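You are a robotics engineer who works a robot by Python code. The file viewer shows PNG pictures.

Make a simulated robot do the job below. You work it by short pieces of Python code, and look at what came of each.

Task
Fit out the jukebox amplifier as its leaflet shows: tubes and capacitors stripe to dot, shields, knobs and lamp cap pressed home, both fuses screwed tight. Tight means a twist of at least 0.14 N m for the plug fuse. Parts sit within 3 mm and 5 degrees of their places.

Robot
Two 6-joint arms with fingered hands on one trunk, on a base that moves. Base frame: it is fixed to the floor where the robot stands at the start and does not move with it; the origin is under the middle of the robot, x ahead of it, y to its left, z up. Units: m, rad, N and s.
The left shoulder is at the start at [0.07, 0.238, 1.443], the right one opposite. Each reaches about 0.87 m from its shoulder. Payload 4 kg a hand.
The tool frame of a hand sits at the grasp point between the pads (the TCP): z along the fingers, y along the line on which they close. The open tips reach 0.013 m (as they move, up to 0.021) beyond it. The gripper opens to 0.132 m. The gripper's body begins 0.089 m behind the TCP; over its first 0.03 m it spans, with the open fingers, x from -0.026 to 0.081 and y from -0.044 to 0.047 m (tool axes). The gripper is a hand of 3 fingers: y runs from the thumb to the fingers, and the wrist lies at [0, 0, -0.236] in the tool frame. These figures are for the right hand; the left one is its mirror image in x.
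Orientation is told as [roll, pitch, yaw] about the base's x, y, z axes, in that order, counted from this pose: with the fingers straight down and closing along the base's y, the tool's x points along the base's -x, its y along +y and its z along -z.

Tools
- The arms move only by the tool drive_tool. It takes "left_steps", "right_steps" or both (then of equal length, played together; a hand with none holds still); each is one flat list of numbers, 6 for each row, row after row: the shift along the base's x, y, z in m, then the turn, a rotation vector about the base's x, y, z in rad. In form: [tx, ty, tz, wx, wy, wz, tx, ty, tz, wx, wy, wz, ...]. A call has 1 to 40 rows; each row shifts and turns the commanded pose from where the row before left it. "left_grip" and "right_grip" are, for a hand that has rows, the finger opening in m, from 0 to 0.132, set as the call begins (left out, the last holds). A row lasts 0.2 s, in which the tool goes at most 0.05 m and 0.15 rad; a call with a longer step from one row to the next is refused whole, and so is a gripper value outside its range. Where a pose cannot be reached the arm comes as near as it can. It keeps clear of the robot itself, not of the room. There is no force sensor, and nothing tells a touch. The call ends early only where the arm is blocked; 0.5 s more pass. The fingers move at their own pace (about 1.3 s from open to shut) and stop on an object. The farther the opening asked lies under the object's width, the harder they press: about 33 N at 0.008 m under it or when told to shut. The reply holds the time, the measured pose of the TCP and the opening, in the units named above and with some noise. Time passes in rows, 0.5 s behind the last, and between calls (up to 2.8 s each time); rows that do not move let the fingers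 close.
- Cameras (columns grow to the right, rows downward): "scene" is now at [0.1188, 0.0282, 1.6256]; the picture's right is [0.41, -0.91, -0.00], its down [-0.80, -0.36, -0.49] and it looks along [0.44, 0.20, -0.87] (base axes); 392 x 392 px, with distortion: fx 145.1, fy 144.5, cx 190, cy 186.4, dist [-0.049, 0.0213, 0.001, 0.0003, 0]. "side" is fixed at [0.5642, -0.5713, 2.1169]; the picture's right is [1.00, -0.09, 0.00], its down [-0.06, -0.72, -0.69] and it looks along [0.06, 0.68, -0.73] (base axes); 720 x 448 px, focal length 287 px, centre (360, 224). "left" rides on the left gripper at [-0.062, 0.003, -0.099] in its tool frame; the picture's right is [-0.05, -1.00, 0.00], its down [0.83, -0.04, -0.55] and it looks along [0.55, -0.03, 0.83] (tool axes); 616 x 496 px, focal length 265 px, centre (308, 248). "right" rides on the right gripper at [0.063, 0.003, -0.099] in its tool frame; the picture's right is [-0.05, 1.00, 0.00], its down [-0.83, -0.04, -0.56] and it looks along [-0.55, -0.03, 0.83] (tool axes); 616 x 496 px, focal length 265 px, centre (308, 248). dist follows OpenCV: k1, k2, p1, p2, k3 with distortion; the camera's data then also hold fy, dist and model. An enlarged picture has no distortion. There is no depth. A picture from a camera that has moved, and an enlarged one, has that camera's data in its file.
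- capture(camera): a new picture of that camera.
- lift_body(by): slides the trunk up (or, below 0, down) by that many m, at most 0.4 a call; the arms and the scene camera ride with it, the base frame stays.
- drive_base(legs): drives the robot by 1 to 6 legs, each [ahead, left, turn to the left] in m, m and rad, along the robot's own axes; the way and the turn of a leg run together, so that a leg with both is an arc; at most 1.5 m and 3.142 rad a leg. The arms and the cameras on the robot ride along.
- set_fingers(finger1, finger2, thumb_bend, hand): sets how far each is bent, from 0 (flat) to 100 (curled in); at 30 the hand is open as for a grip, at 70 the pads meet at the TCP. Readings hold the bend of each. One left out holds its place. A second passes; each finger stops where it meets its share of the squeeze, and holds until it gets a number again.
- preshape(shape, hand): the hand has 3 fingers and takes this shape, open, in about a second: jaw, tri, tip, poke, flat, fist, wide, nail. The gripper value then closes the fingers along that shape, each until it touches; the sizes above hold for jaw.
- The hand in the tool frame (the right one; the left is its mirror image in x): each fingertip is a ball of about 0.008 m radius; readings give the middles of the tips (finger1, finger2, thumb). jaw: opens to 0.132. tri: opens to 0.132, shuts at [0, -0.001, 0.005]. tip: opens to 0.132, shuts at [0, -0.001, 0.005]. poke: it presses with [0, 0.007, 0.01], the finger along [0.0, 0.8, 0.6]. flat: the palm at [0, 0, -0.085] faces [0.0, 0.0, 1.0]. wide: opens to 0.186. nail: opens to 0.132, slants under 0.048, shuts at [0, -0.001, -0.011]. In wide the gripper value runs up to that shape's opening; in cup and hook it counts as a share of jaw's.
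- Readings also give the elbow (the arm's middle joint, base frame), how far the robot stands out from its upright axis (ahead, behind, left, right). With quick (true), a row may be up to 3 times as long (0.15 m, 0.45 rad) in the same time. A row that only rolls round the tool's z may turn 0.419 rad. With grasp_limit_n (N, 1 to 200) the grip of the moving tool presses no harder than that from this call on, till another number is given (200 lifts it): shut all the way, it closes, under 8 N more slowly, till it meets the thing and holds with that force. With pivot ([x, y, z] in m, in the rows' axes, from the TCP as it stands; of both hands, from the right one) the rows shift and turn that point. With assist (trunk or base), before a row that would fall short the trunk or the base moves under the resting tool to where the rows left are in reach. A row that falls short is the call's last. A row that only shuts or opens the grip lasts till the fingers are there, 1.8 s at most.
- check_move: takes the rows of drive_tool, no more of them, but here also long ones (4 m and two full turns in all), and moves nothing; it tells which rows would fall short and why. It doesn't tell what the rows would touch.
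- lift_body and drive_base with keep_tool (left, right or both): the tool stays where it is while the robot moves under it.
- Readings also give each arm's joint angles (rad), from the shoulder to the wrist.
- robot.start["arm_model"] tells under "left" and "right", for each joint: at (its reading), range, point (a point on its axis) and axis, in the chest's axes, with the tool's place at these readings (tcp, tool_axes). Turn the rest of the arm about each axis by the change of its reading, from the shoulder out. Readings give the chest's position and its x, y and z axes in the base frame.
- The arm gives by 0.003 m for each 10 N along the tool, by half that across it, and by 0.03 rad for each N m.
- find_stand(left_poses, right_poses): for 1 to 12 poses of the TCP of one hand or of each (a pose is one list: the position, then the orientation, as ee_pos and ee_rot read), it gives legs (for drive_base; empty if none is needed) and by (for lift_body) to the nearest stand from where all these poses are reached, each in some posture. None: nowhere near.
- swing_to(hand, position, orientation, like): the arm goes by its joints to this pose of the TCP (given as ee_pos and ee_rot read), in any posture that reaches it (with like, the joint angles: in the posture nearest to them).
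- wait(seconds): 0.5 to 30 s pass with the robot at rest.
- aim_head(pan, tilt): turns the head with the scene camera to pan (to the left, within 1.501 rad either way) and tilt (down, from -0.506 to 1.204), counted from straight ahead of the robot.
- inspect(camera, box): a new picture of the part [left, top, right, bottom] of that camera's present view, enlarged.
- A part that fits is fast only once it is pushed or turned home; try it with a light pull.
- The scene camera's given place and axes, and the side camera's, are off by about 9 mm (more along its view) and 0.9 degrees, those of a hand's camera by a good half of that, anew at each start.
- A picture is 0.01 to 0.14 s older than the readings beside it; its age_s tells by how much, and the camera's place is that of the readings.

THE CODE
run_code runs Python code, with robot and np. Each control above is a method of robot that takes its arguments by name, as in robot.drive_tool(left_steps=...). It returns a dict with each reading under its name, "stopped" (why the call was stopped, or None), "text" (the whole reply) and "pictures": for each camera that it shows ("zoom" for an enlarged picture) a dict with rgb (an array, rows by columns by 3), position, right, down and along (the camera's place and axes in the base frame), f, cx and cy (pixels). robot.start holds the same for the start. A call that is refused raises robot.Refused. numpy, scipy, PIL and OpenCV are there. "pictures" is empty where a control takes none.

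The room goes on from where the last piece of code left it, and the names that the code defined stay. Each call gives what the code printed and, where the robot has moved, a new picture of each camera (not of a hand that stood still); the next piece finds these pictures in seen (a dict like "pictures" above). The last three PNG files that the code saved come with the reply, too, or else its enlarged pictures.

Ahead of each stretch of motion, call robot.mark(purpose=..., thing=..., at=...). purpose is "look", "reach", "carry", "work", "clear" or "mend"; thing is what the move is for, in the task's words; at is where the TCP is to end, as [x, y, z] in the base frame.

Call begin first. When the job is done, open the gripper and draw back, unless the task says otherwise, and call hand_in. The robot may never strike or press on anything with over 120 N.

Request:
begin()

```text
The code runs in /workdir/runs/start0.
clock: 0.0
left_ee_pos: [0.4517, 0.2685, 1.0032]
left_ee_rot: [0.002, 0.002, 0.001]
left_gripper_width: 0.132
left_shape: jaw
left_bend: [30.0, 30.0, 30.0]
left_fingertips: [[-0.0119, 0.0744, 0.0043], [0.0125, 0.0741, 0.0051], [0.0, -0.0748, 0.0036]]
left_joint angles: [0.166, 0.126, 0.0, 1.845, 0.136, -2.007, 1.607]
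left_elbow: [0.1537, 0.2778, 1.1337]
right_ee_pos: [0.3981, -0.4466, 1.0767]
right_ee_rot: [0.0, 0.003, -0.001]
right_gripper_width: 0.132
right_shape: jaw
right_bend: [30.0, 30.0, 30.0]
right_fingertips: [[0.0122, 0.0739, 0.0053], [-0.0115, 0.0741, 0.0049], [0.0, -0.0746, 0.0033]]
right_joint angles: [-0.068, 1.1, 0.0, 1.946, 1.105, -1.672, -1.237]
right_elbow: [0.0912, -0.5213, 1.296]
trunk travel left (down, up): [-0.888, 0.052]
robot x, y, heading: [-0.0003, 0.0002, 0.002]
stands out: [0.54, 0.235, 0.353, 0.6]
chest position: [0.0028, -0.0016, 1.4431]
chest axes: [[1.0, 0.0, -0.0019], [0.0, 1.0, 0.0008], [0.0019, -0.0008, 1.0]]
head pan, tilt: [0.422, 1.061]
at 0 s; pictures: scene, right, left, side
```

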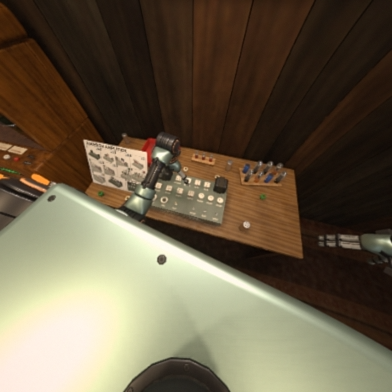

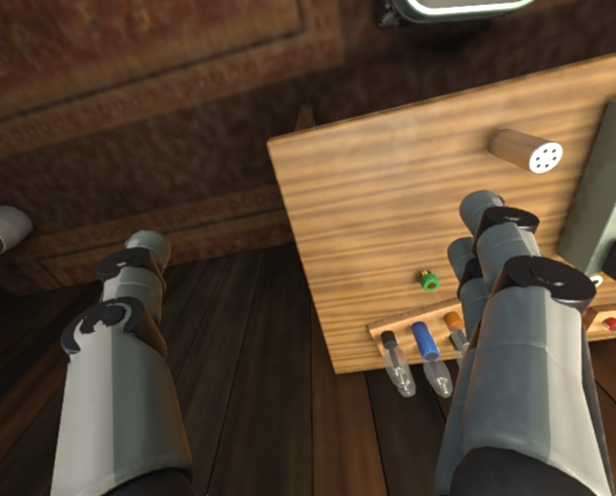

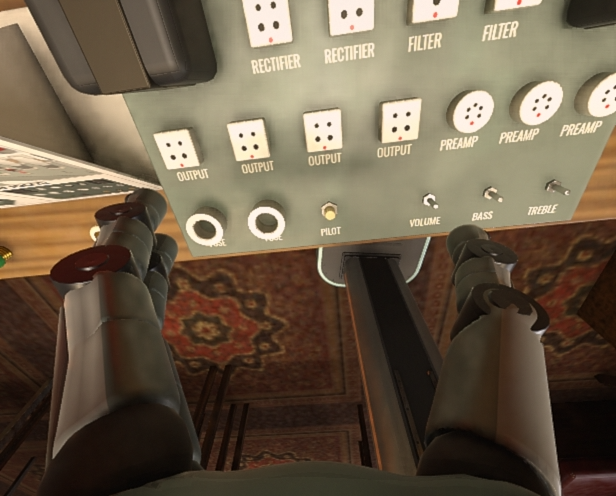

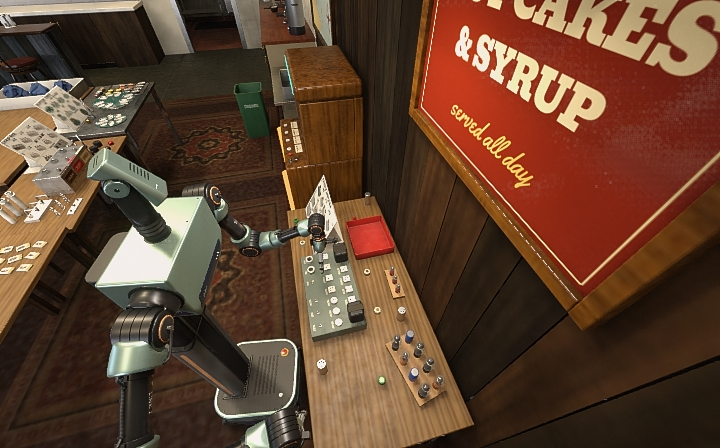

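```python
from PIL import Image
import cv2, json
print(robot.start.keys())
print(robot.start['arm_model'])
def save(p,name,scale=1):
    im=Image.fromarray(p['rgb'].astype(np.uint8))
    if scale!=1: im=im.resize((int(im.width*scale),int(im.height*scale)),Image.LANCZOS)
    im.save(name)
r=robot.inspect(camera='scene',box=[80,130,160,200]); z1=r['pictures']['zoom']; print({k:v for k,v in z1.items() if k!='rgb'}, z1['rgb'].shape)
r=robot.inspect(camera='scene',box=[145,145,235,230]); z2=r['pictures']['zoom']
r=robot.inspect(camera='scene',box=[215,145,305,235]); z3=r['pictures']['zoom']
```

```text
dict_keys(['stopped', 'text', 'clock', 'left_ee_pos', 'left_ee_rot', 'left_gripper_width', 'left_shape', 'left_bend', 'left_fingertips', 'left_joint angles', 'left_elbow', 'right_ee_pos', 'right_ee_rot', 'right_gripper_width', 'right_shape', 'right_bend', 'right_fingertips', 'right_joint angles', 'right_elbow', 'trunk travel left (down, up)', 'robot x, y, heading', 'stands out', 'chest position', 'chest axes', 'head pan, tilt', 'pictures', 'arm_model'])
{'left': {'at': [0.16528, 0.12514, 0.0, 1.84464, 0.13614, -2.00661, 1.60797], 'range': [[-1.15192, 2.96706], [-0.40143, 2.56563], [0.0, 0.0], [0.03491, 2.51327], [-2.86234, 2.86234], [-2.00713, 2.00713], [-3.00197, 3.00197]], 'point': [[0.0673, 0.169, 0.0004], [0.0673, 0.2388, 0.0004], [0.0832, 0.2508, -0.0937], [0.1497, 0.2786, -0.3083], [0.2538, 0.2788, -0.2923], [0.4478, 0.2716, -0.2012], [0.448, 0.2716, -0.2562]], 'axis': [[0.0, -1.0, 0.0008], [0.9861, 0.0001, 0.1663], [0.0, 0.0, 0.0], [0.0208, -0.9923, -0.1222], [-0.9047, 0.0334, -0.4247], [-0.0372, -0.9993, 0.0007], [-0.0028, 0.0008, 1.0]], 'slides': [False, False, False, False, False, False, False], 'tcp': [0.4485, 0.2715, -0.4375], 'tool_axes': [[-1.0, 0.0, -0.0028], [0.0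, 1.0, -0.0008], [0.0028, -0.0008, -1.0]]}, 'right': {'at': [-0.06877, 1.09903, 0.0, 1.94569, 1.10444, -1.6722, -1.23691], 'range': [[-1.15192, 2.96706], [-0.40143, 2.56563], [0.0, 0.0], [0.03491, 2.51327], [-2.86234, 2.86234], [-2.00713, 2.00713], [-3.00197, 3.00197]], 'point': [[0.0673, -0.1667, 0.0007], [0.0673, -0.2365, 0.0008], [0.0644, -0.3222, -0.0428], [0.0874, -0.5222, -0.1463], [0.1923, -0.514, -0.1492], [0.3939, -0.444, -0.127], [0.394, -0.4441, -0.182]], 'axis': [[0.0, -1.0, 0.0008], [-0.9978, 0.0001, 0.0669], [0.0, 0.0, 0.0], [0.0596, -0.4537, 0.8892], [0.9396, 0.3263, 0.1035], [0.3279, -0.9447, 0.0017], [0.0026, -0.0009, -1.0]], 'slides': [False, False, False, False, False, False, False], 'tcp': [0.3945, -0.4442, -0.3634], 'tool_axes': [[-1.0, -0.0001, -0.0026], [-0.0001, 1.0, -0.0009], [0.0026, -0.0009, -1.0]]}}
{'position': array([0.1188, 0.0282, 1.6256]), 'right': array([ 0.4094, -0.9123, -0.0015]), 'down': array([-0.797 , -0.3568, -0.4874]), 'along': array([ 0.4441,  0.2007, -0.8732]), 'f': 685.8, 'cx': 534.0, 'cy': 300.9, 'age_s': 0.029} (392, 392, 3)
at 0 s; pictures: 002_zoom.png, 003_zoom.png, 004_zoom.png
```

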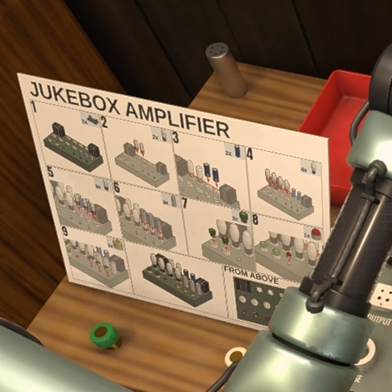

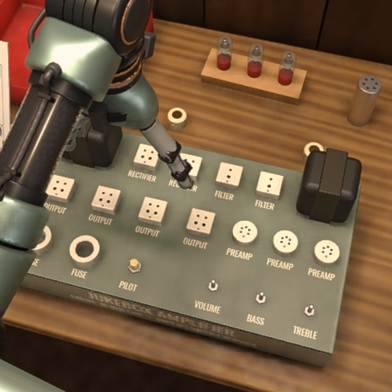

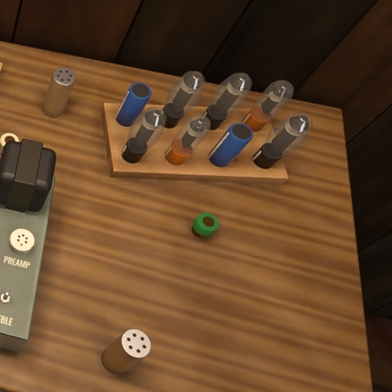

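```python
def zoom(cam,box,name=None,scale=2):
    r=robot.inspect(camera=cam,box=[int(b) for b in box]); z=r['pictures']['zoom']
    if name: save(z,name,scale)
    return z
a=zoom('scene',[82,138,122,178],'a.png',2.5)
b=zoom('scene',[112,142,152,182],'b.png',2.5)
c=zoom('scene',[92,160,142,205],'c.png',2.5)
```

```text
at 0 s; pictures: a.png, b.png, c.png
```

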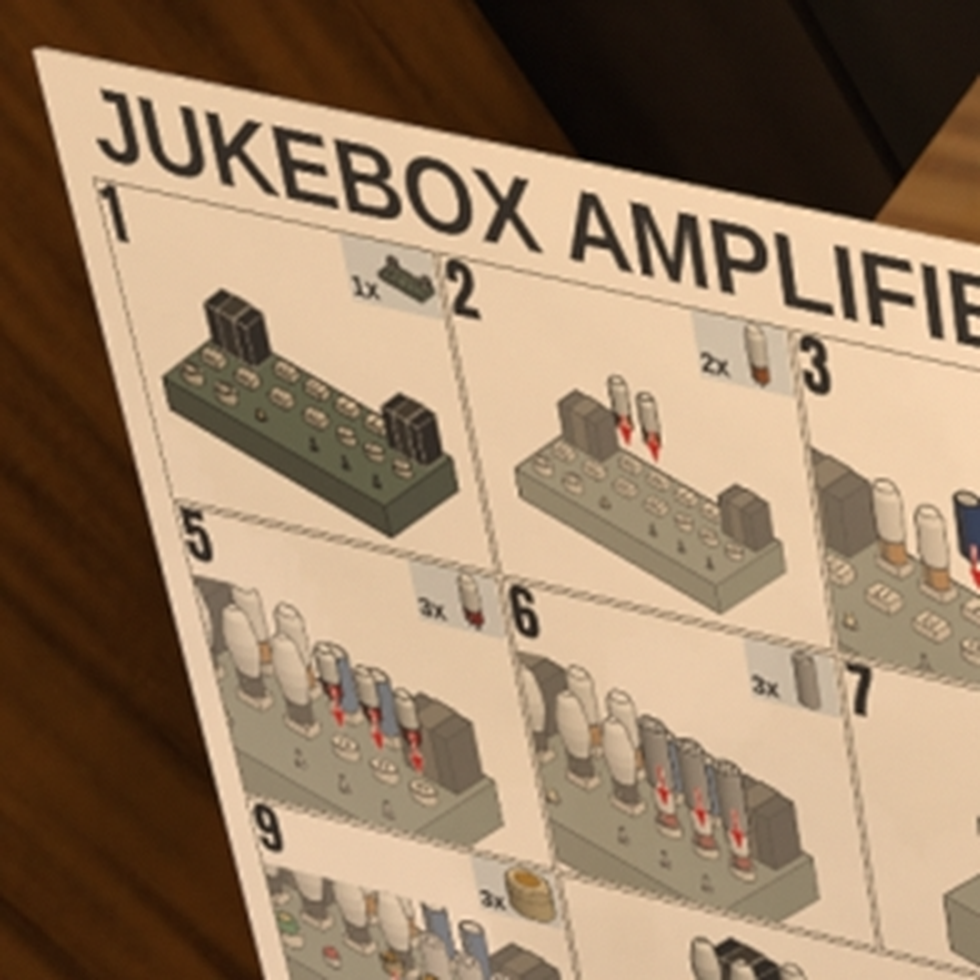

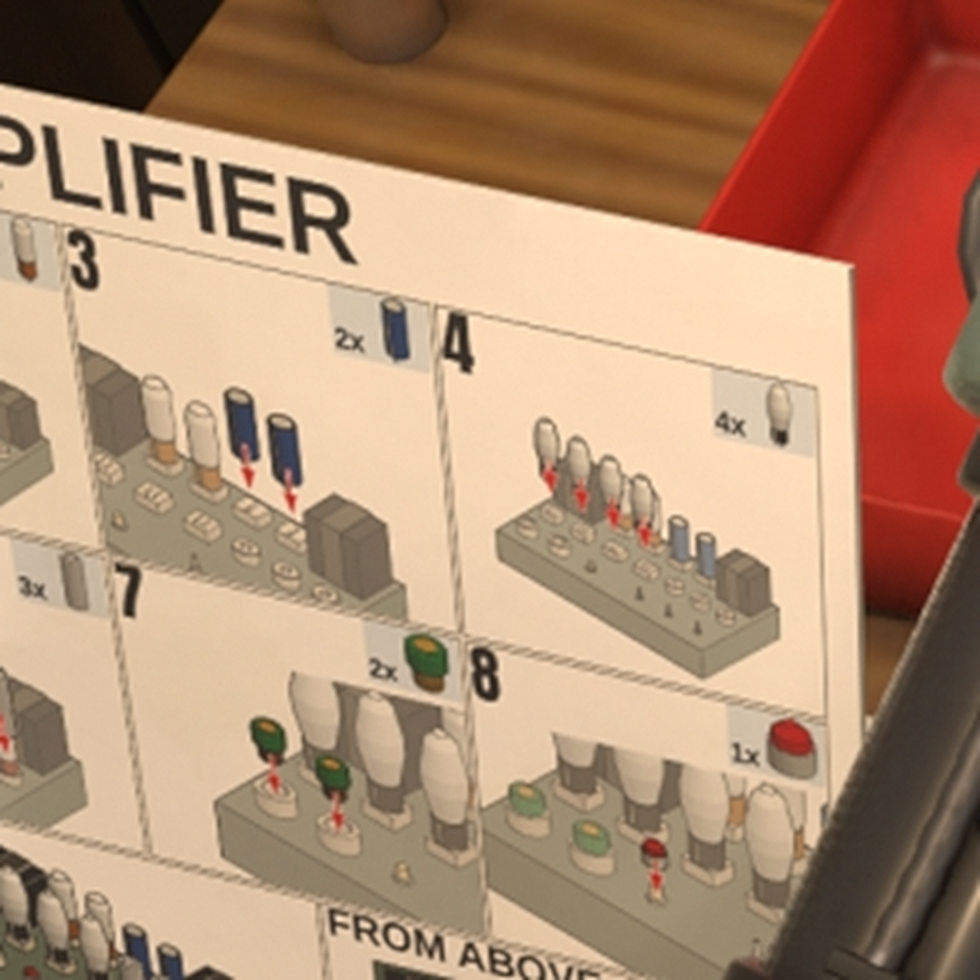

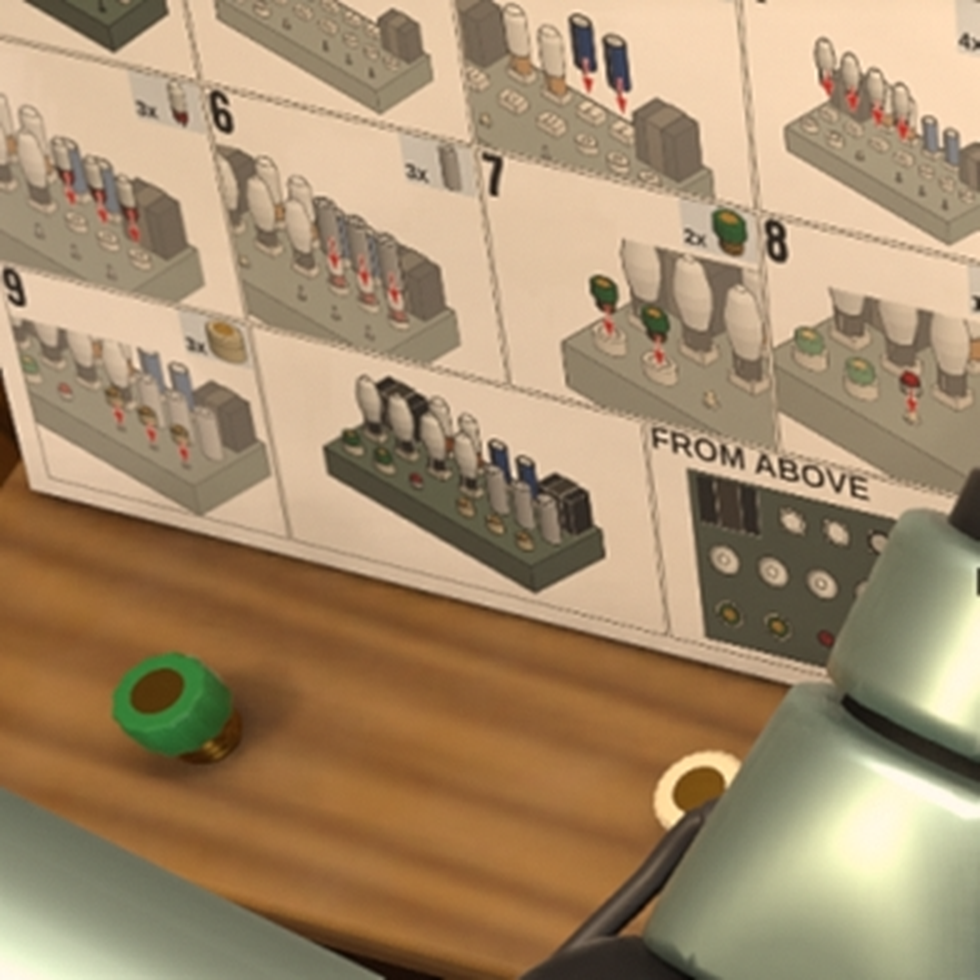

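```python
a=zoom('side',[280,180,420,300],'a.png',1.5)
b=zoom('side',[290,260,430,350],'b.png',1.5)
c=zoom('side',[360,310,470,420],'c.png',1.5)
print(a['rgb'].shape,b['rgb'].shape,c['rgb'].shape)
```

```text
(448, 720, 3) (448, 720, 3) (448, 720, 3)
at 0 s; pictures: a.png, b.png, c.png
```

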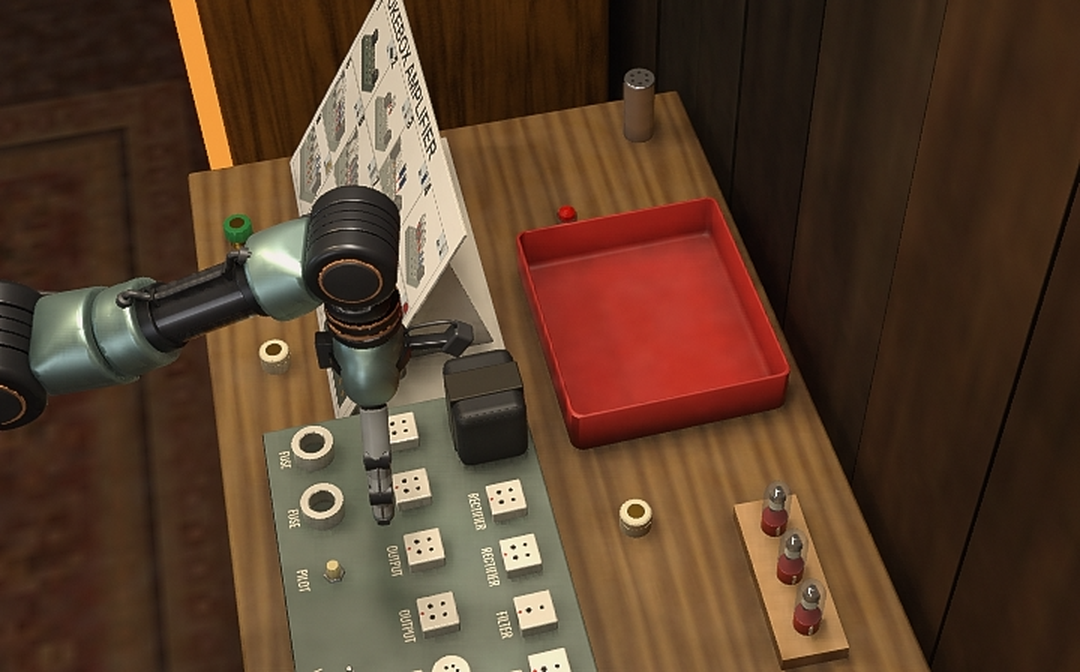

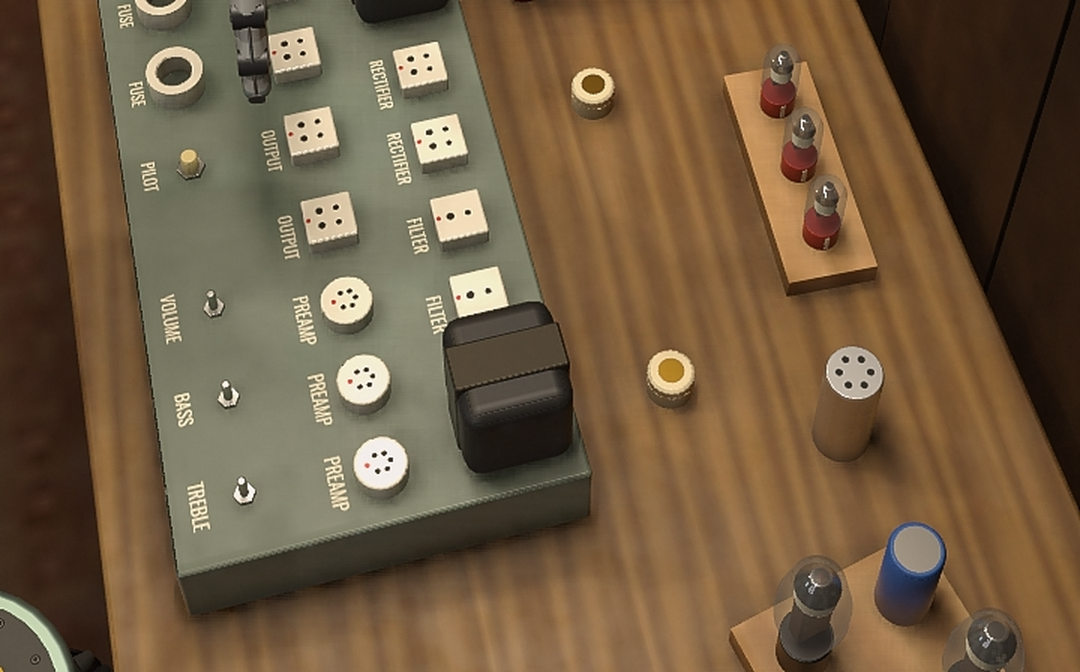

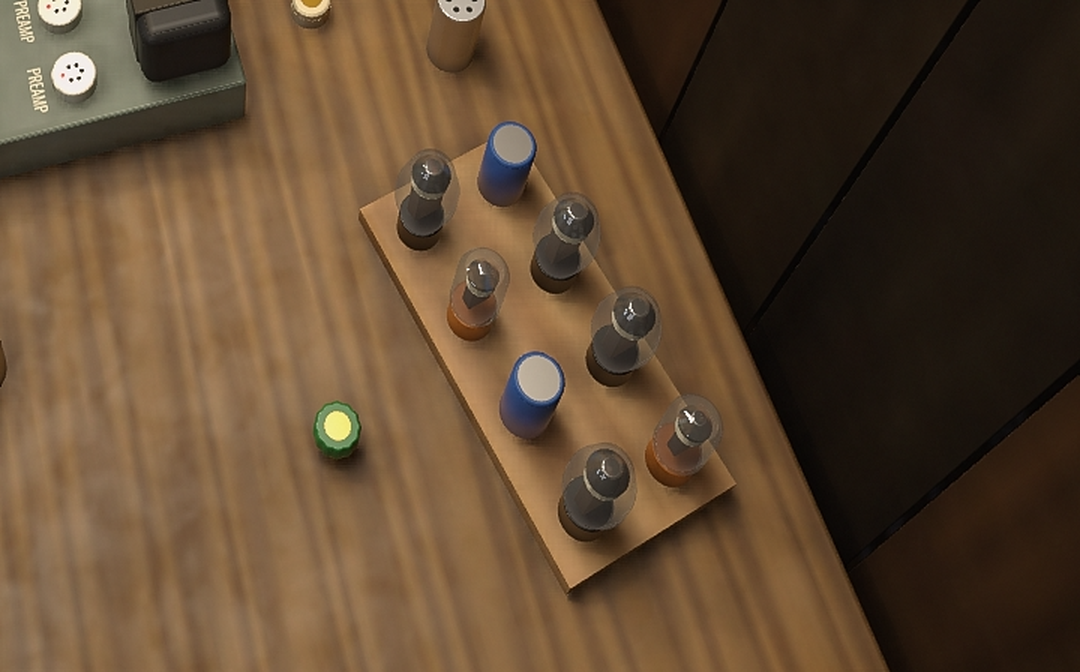

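```python
a=zoom('scene',[236,152,266,190],'a.png',2.5)
b=zoom('scene',[256,154,292,192],'b.png',2.5)
c=zoom('scene',[187,147,222,172],'c.png',2.5)
```

```text
at 0 s; pictures: a.png, b.png, c.png
```

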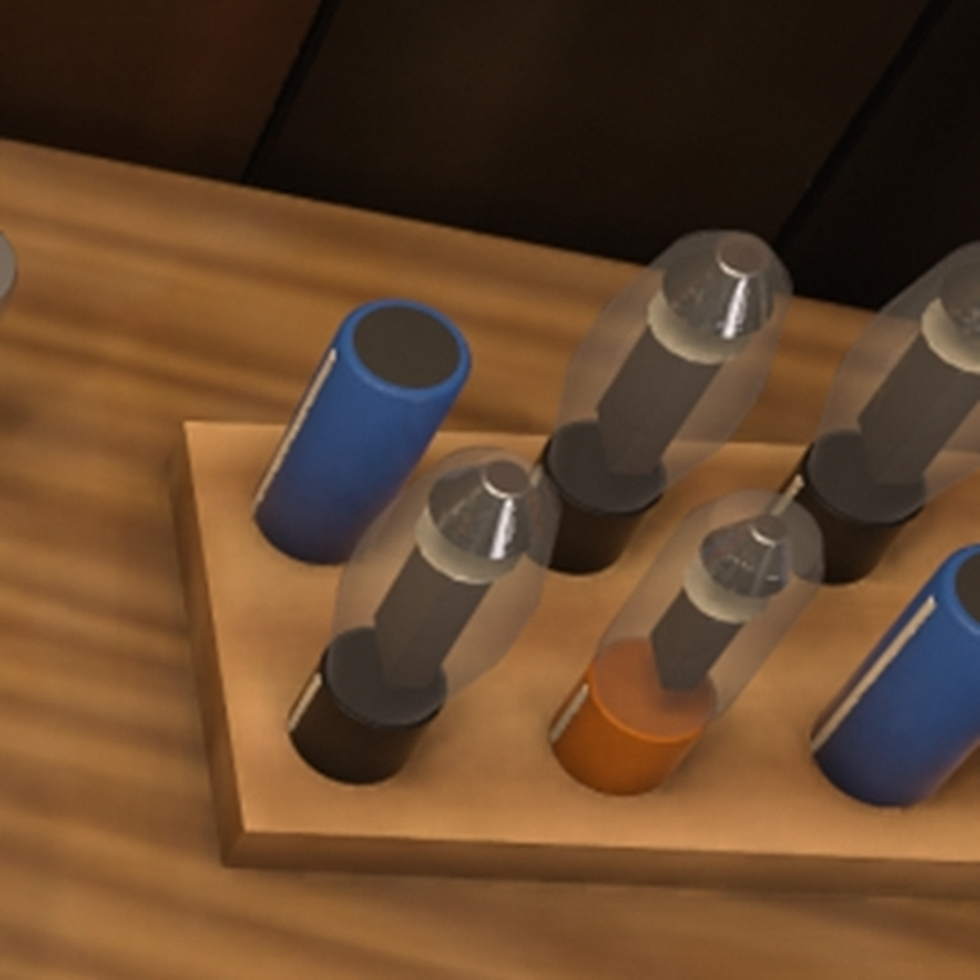

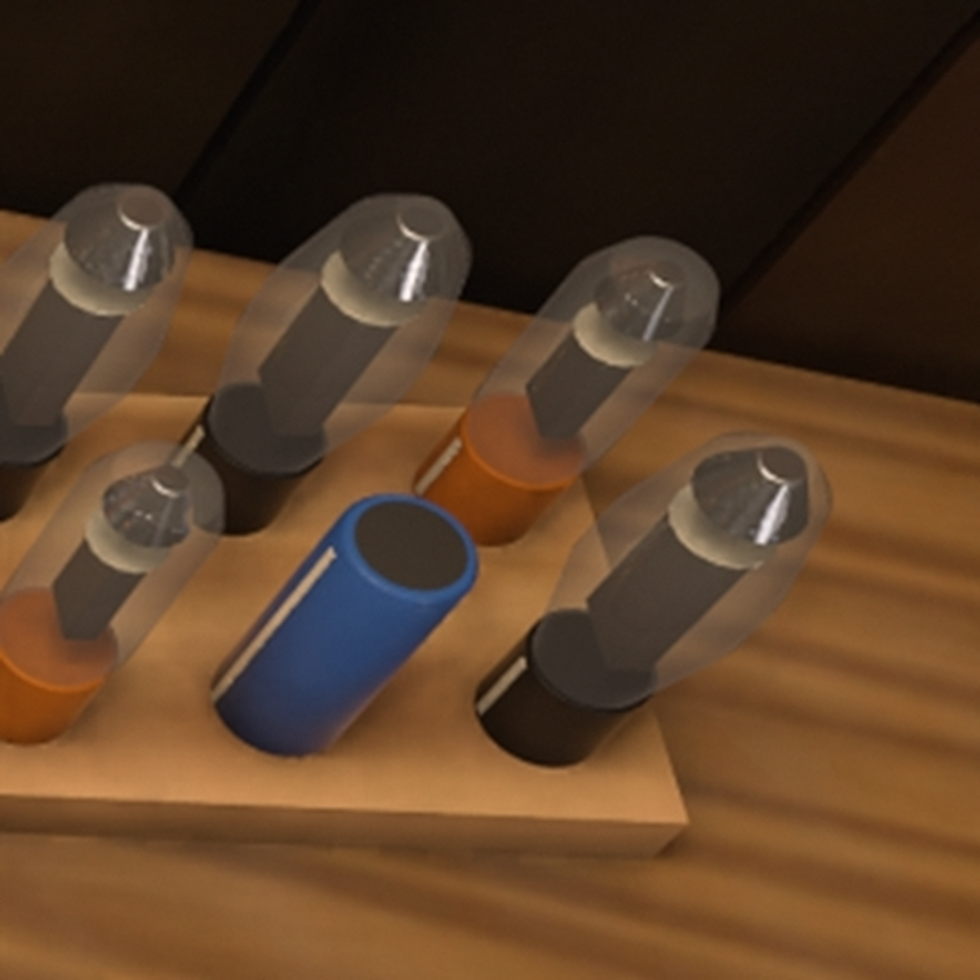

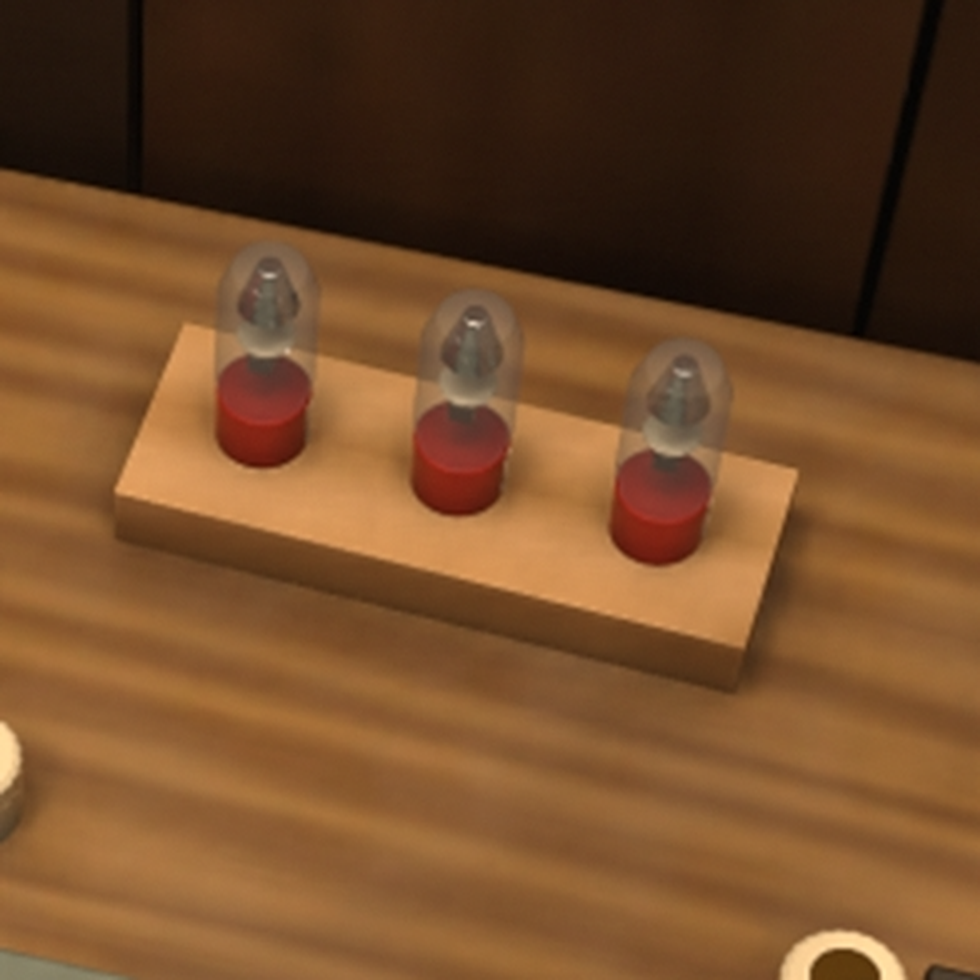

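```python
a=zoom('right',[360,260,500,400],'a.png',1.6)
b=zoom('left',[140,0,400,250],'b.png',1.8)
c=zoom('left',[380,0,616,230],'c.png',1.8)
```

```text
at 0 s; pictures: a.png, b.png, c.png
```

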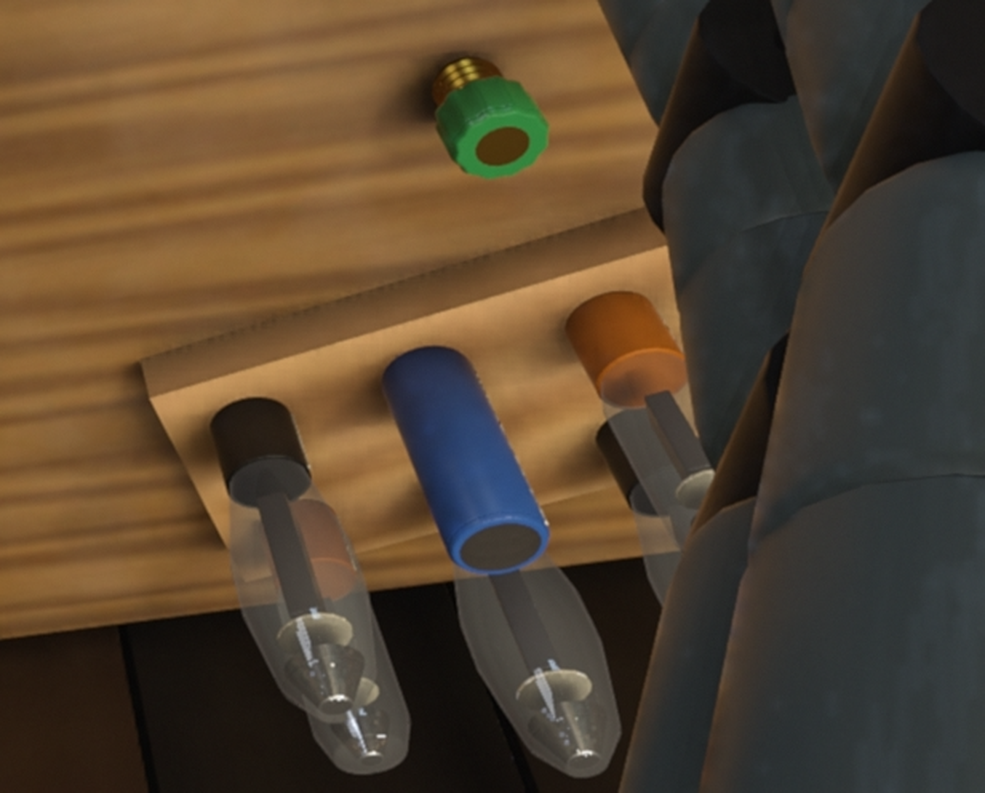

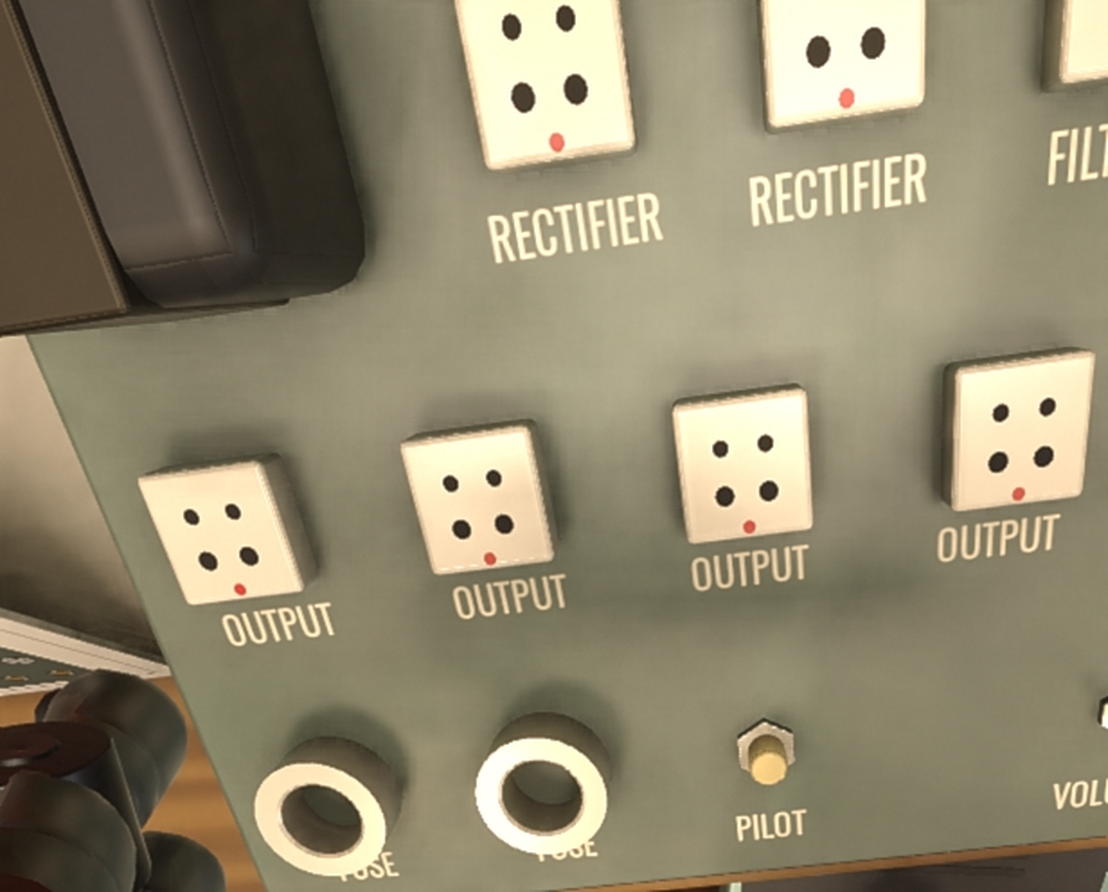

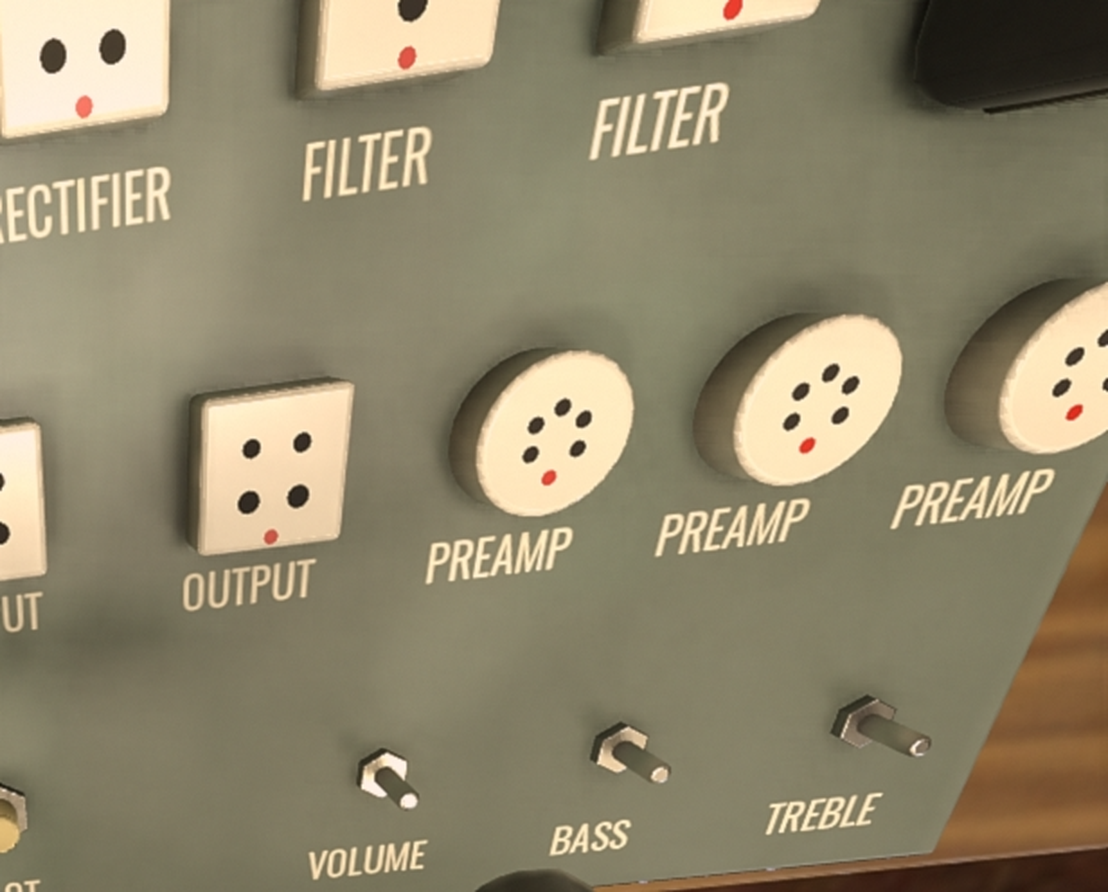

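```python
import pickle, time
from scipy.spatial.transform import Rotation as Rot
from scipy.optimize import least_squares
np.set_printoptions(precision=4,suppress=True,linewidth=160)
def camR(p):
    R=np.array([p['right'],p['down'],p['along']],float)
    U,_,Vt=np.linalg.svd(R); return U@Vt
def mosaic(cam,box,scale=6):
    W,H={'scene':(392,392),'side':(720,448),'left':(616,496),'right':(616,496)}[cam]
    tw,th=W/scale,H/scale
    l,t,r_,b=box
    nx=max(1,int(np.ceil((r_-l-tw)/(tw*0.85)))+1); ny=max(1,int(np.ceil((b-t-th)/(th*0.85)))+1)
    tiles=[]
    for x in np.linspace(l,max(l,r_-tw),nx):
        for y in np.linspace(t,max(t,b-th),ny):
            x0=int(min(max(round(x),0),W-np.ceil(tw))); y0=int(min(max(round(y),0),H-np.ceil(th)))
            tiles.append(robot.inspect(camera=cam,box=[x0,y0,x0+int(np.ceil(tw)),y0+int(np.ceil(th))])['pictures']['zoom'])
    f=float(np.mean([z['f'] for z in tiles]))
    xs=[];ys=[]
    for z in tiles:
        h,w=z['rgb'].shape[:2]
        xs+=[(0-z['cx'])/z['f']*f,(w-z['cx'])/z['f']*f]; ys+=[(0-z['cy'])/z['f']*f,(h-z['cy'])/z['f']*f]
    cx=-min(xs); cy=-min(ys); Wm=int(max(xs)+cx); Hm=int(max(ys)+cy)
    acc=np.zeros((Hm,Wm,3),np.float32); ws=np.zeros((Hm,Wm),np.float32)
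    for z in tiles:
        h,w=z['rgb'].shape[:2]; s=f/z['f']
        # pixel-centre convention: coordinate = index+0.5
        M=np.array([[s,0,(0.5-z['cx'])*s+cx-0.5],[0,s,(0.5-z['cy'])*s+cy-0.5]])
        wt=np.minimum.outer(np.minimum(np.arange(h),np.arange(h)[::-1]),np.minimum(np.arange(w),np.arange(w)[::-1])).astype(np.float32)+0.01
        wt=cv2.warpAffine(wt,M,(Wm,Hm))
        acc+=cv2.warpAffine(z['rgb'].astype(np.float32),M,(Wm,Hm),flags=cv2.INTER_CUBIC,borderMode=cv2.BORDER_REPLICATE)*wt[...,None]; ws+=wt
    out=dict(tiles[0]); out.update(rgb=np.clip(acc/np.maximum(ws,1e-6)[...,None],0,255).astype(np.uint8),f=f,cx=cx,cy=cy,cam=cam)
    return out
t0=time.time()
M0={}
M0['scene']=mosaic('scene',[78,120,310,260])
M0['side']=mosaic('side',[280,180,480,448])
print(time.time()-t0)
M0['left']=mosaic('left',[0,0,616,290],3)
M0['right']=mosaic('right',[260,50,616,410],3)
for k,v in M0.items(): print(k,v['rgb'].shape,v['f'],v['cx'],v['cy'],v['position'])
save(M0['scene'],'a.png'); save(M0['side'],'b.png'); save(M0['right'],'c.png')
print(time.time()-t0)
for k,v in robot.start['pictures'].items(): print(k,{a:b for a,b in v.items() if a!='rgb'})
```

```text
30.221972227096558
scene (844, 1382, 3) 837.1400000000002 664.6531998543867 398.78823229255266 [0.1188 0.0282 1.6256]
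side (1600, 1197, 3) 1712.2 479.5 262.8 [ 0.5642 -0.5713  2.1169]
left (869, 1840, 3) 791.3 920.3 741.0 [0.5146 0.273  1.103 ]
right (1078, 1064, 3) 791.3000000000001 143.70000000000002 591.6000000000001 [ 0.3355 -0.4425  1.1749]
53.4223952293396
scene {'position': array([0.1188, 0.0282, 1.6256]), 'right': array([ 0.4094, -0.9123, -0.0015]), 'down': array([-0.797 , -0.3568, -0.4874]), 'along': array([ 0.4441,  0.2007, -0.8732]), 'f': 145.1, 'cx': 190.0, 'cy': 186.4, 'fy': 144.5, 'dist': array([-0.049 ,  0.0213,  0.001 ,  0.0003,  0.    ]), 'model': 'radial', 'age_s': 0.029}
right {'position': array([ 0.3355, -0.4425,  1.1749]), 'right': array([ 0.0538,  0.9986, -0.0001]), 'down': array([ 0.8319, -0.0448,  0.553 ]), 'along': array([ 0.5522, -0.0299, -0.8332]), 'f': 264.8, 'cx': 308.0, 'cy': 248.0, 'age_s': 0.038}
left {'position': array([0.5146, 0.273 , 1.103 ]), 'right': array([ 0.0515, -0.9986, -0.0012]), 'down': array([-0.83  , -0.0434,  0.5561]), 'along': array([-0.5555, -0.0276, -0.831 ]), 'f': 264.8, 'cx': 308.0, 'cy': 248.0, 'age_s': 0.051}
side {'position': array([ 0.5642, -0.5713,  2.1169]), 'right': array([ 0.9963, -0.0857,  0.    ]), 'down': array([-0.0624, -0.7247, -0.6862]), 'along': array([ 0.0588,  0.6837, -0.7274]), 'f': 286.6, 'cx': 360.0, 'cy': 224.0, 'age_s': 0.074}
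at 0 s; pictures: a.png, b.png, c.png
```

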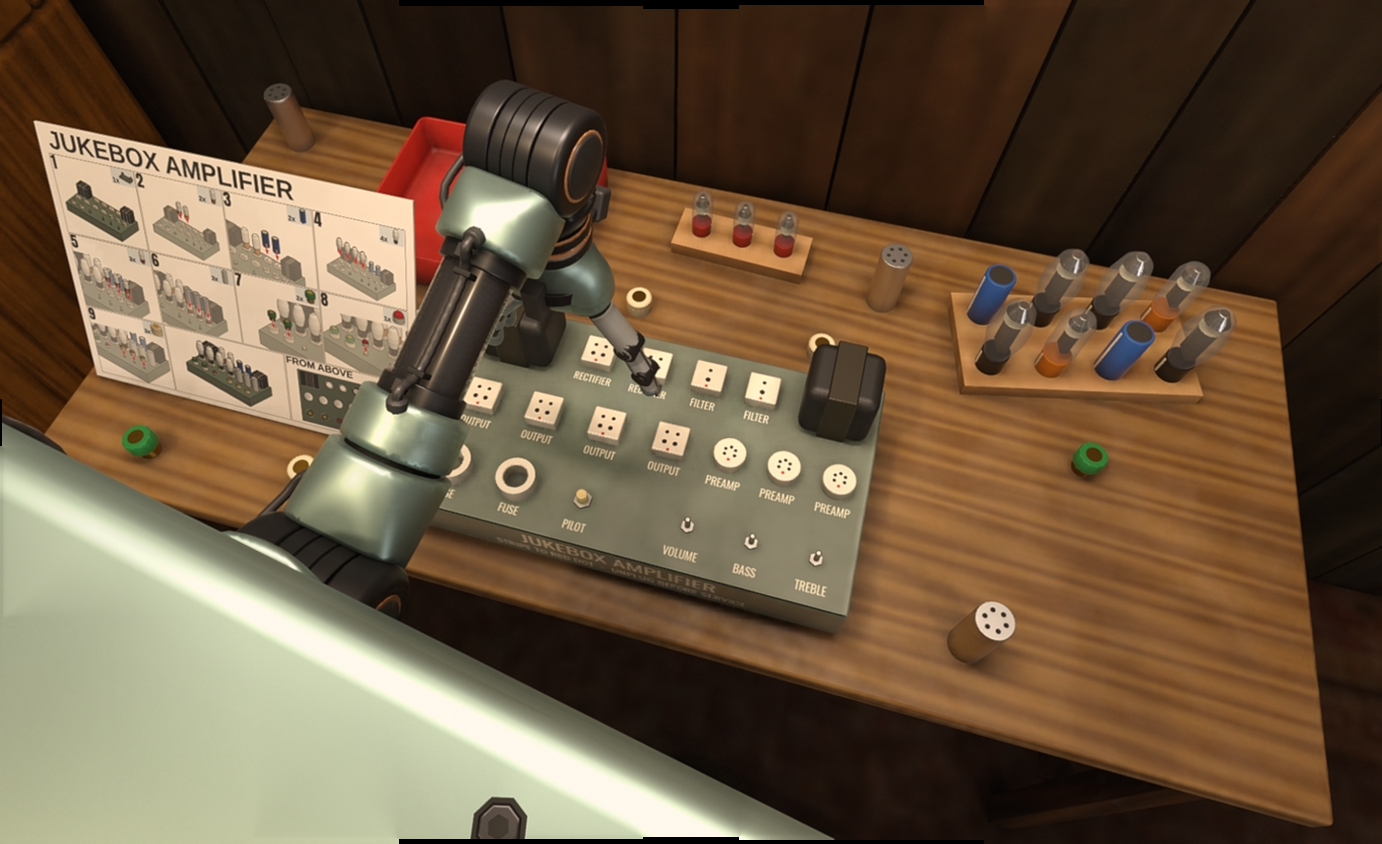

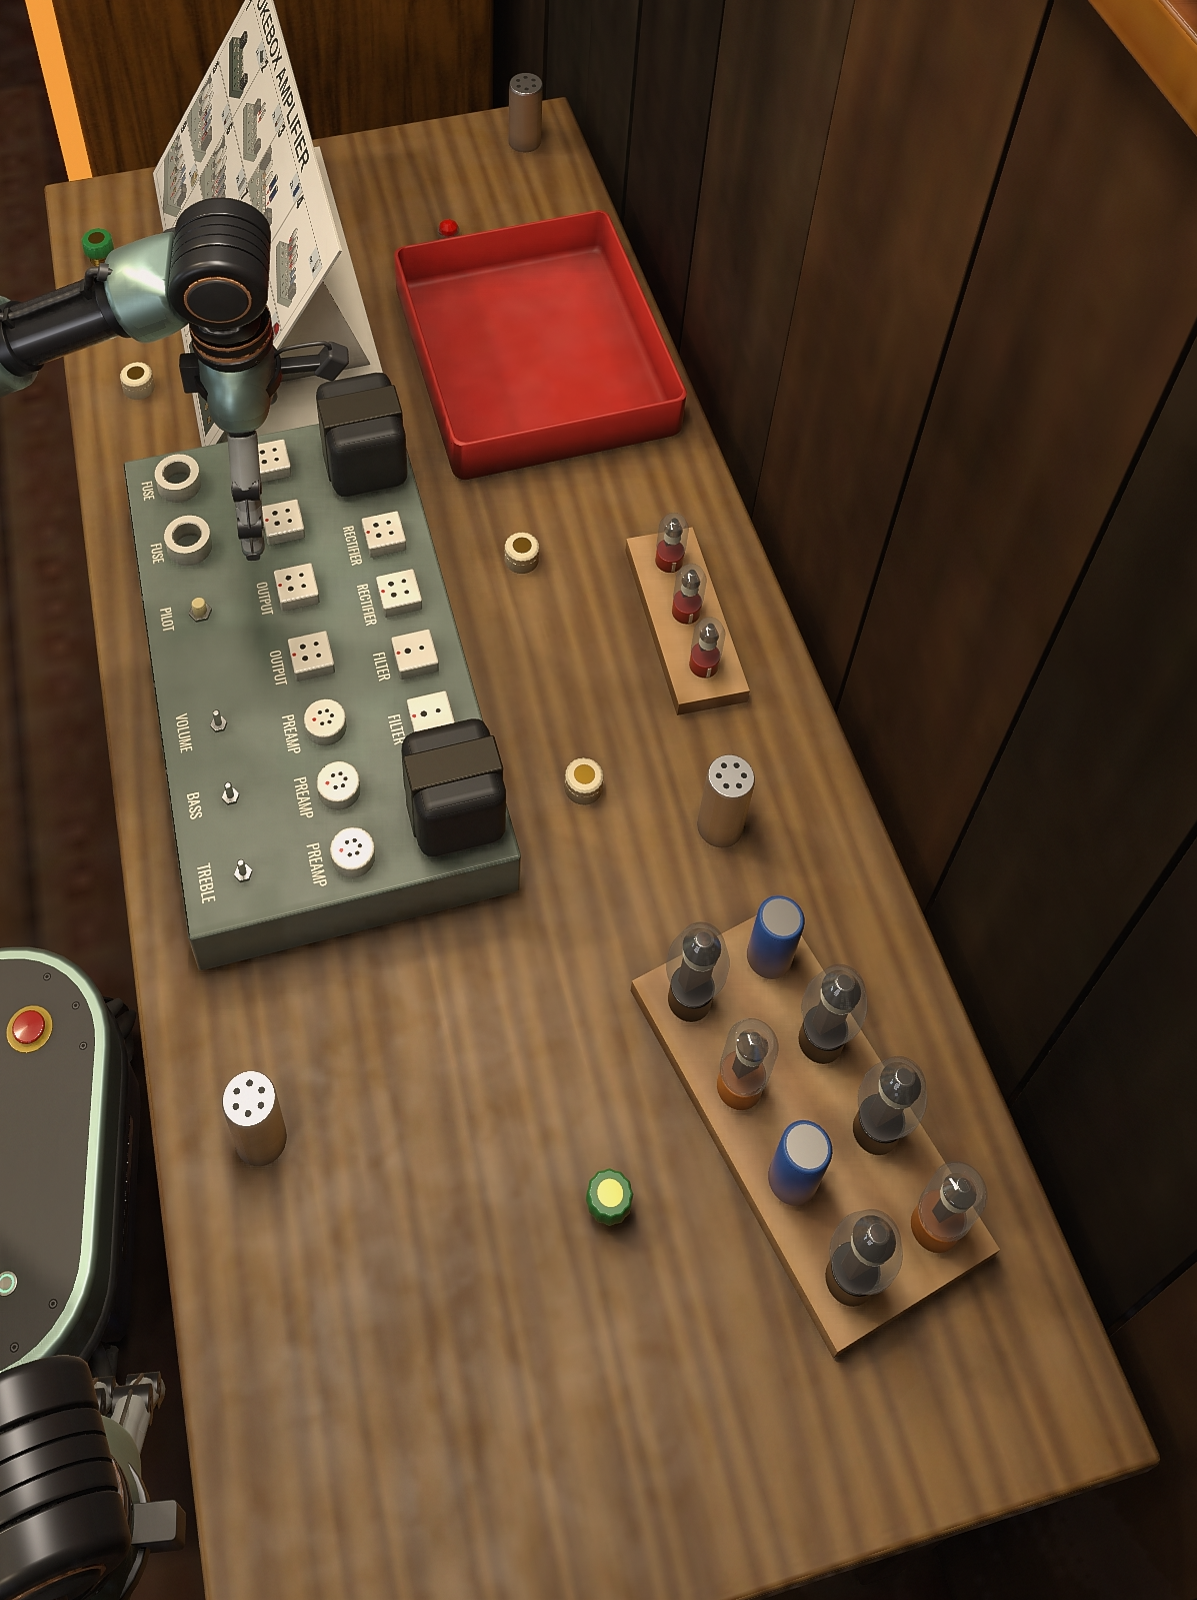

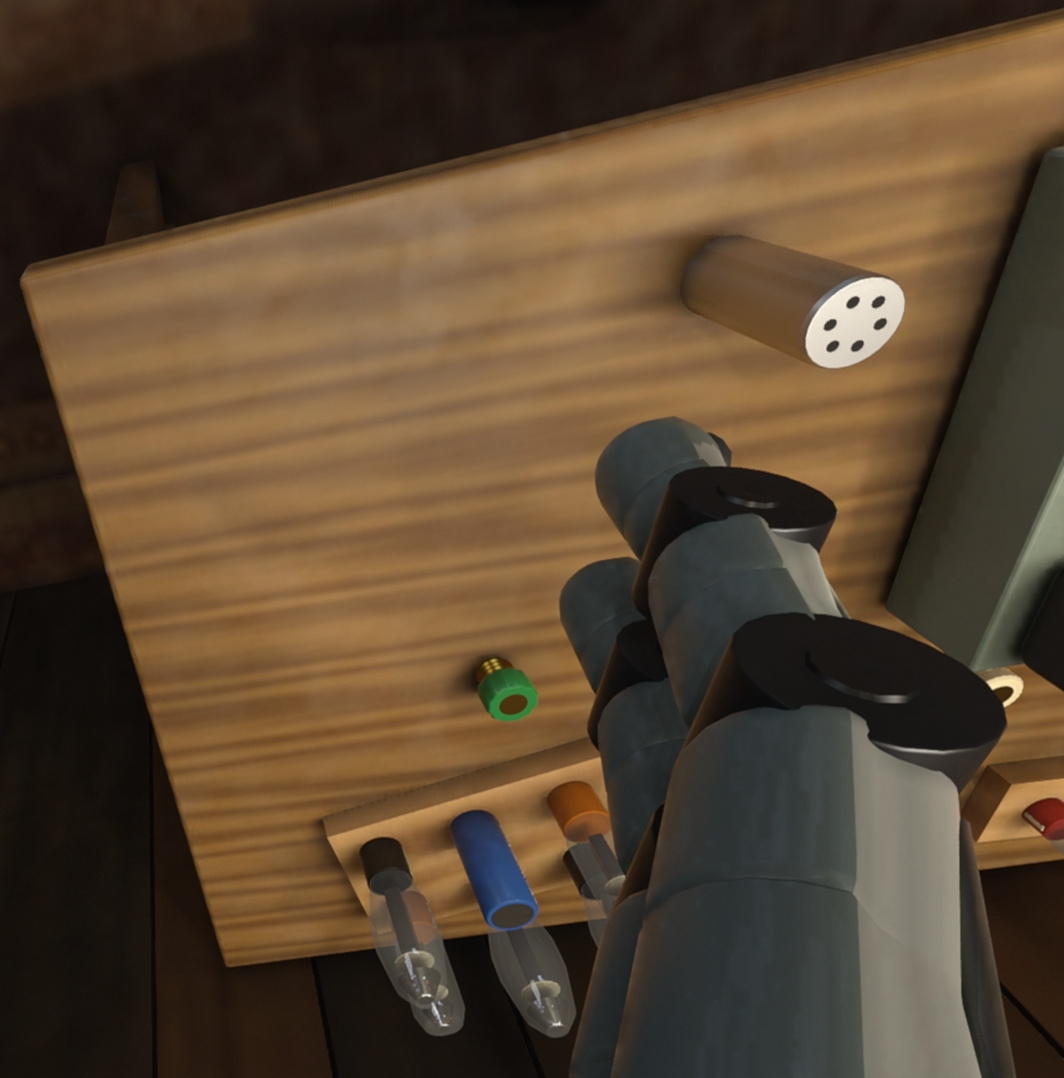

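```python
pickle.dump(M0,open('M0.pkl','wb'))
from scipy import ndimage as ndi
def blobs(img,amin=4,amax=900,thr=0.55,k=31):
    g=img[...,1].astype(np.float32)
    bg=cv2.morphologyEx(g,cv2.MORPH_CLOSE,cv2.getStructuringElement(cv2.MORPH_ELLIPSE,(k,k)))
    bg=np.maximum(bg,1)
    d=1-g/bg
    m=(d>0.3)&(bg>140)
    lab,n=ndi.label(m); out=[]
    for i,s in enumerate(ndi.find_objects(lab)):
        mm=lab[s]==i+1; A=mm.sum()
        if A<amin or A>amax: continue
        h,w=mm.shape
        if A<0.55*h*w or h>2.2*w or w>2.2*h: continue
        s2=(slice(max(s[0].start-2,0),s[0].stop+2),slice(max(s[1].start-2,0),s[1].stop+2))
        m2=ndi.binary_dilation(lab[s2]==i+1,iterations=1)
        wt=np.clip(d[s2]-0.1,0,None)*m2
        yy,xx=np.mgrid[s2[0].start:s2[0].start+wt.shape[0],s2[1].start:s2[1].start+wt.shape[1]]
        c=img[s][mm].mean(0)
        out.append(((xx*wt).sum()/wt.sum()+0.5,(yy*wt).sum()/wt.sum()+0.5,A,c[0]>1.6*c[1] and c[0]>150))
    return out
B={'left':blobs(M0['left']['rgb'],10,900,k=35),'scene':blobs(M0['scene']['rgb'],3,60,k=11),'side':blobs(M0['side']['rgb'],3,80,k=13),'right':blobs(M0['right']['rgb'],10,300,k=21)}
def drawb(k,name,crop=None,s=1):
    im=M0[k]['rgb'].copy()
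    if crop is None: crop=[0,0,im.shape[1],im.shape[0]]
    im=cv2.resize(im[crop[1]:crop[3],crop[0]:crop[2]],None,fx=s,fy=s,interpolation=cv2.INTER_CUBIC)
    for i,b in enumerate(B[k]):
        x,y=(b[0]-crop[0])*s,(b[1]-crop[1])*s
        cv2.circle(im,(int(x),int(y)),2,(0,255,0) if not b[3] else (0,255,255),-1)
        cv2.putText(im,str(i),(int(x)+3,int(y)-3),cv2.FONT_HERSHEY_SIMPLEX,0.4,(0,0,255),1)
    Image.fromarray(im).save(name)
drawb('left','a.png'); drawb('scene','b.png',[440,320,900,600],3); drawb('side','c.png',[130,420,520,900],2.5)
```

```text
at 0 s; pictures: a.png, b.png, c.png
```

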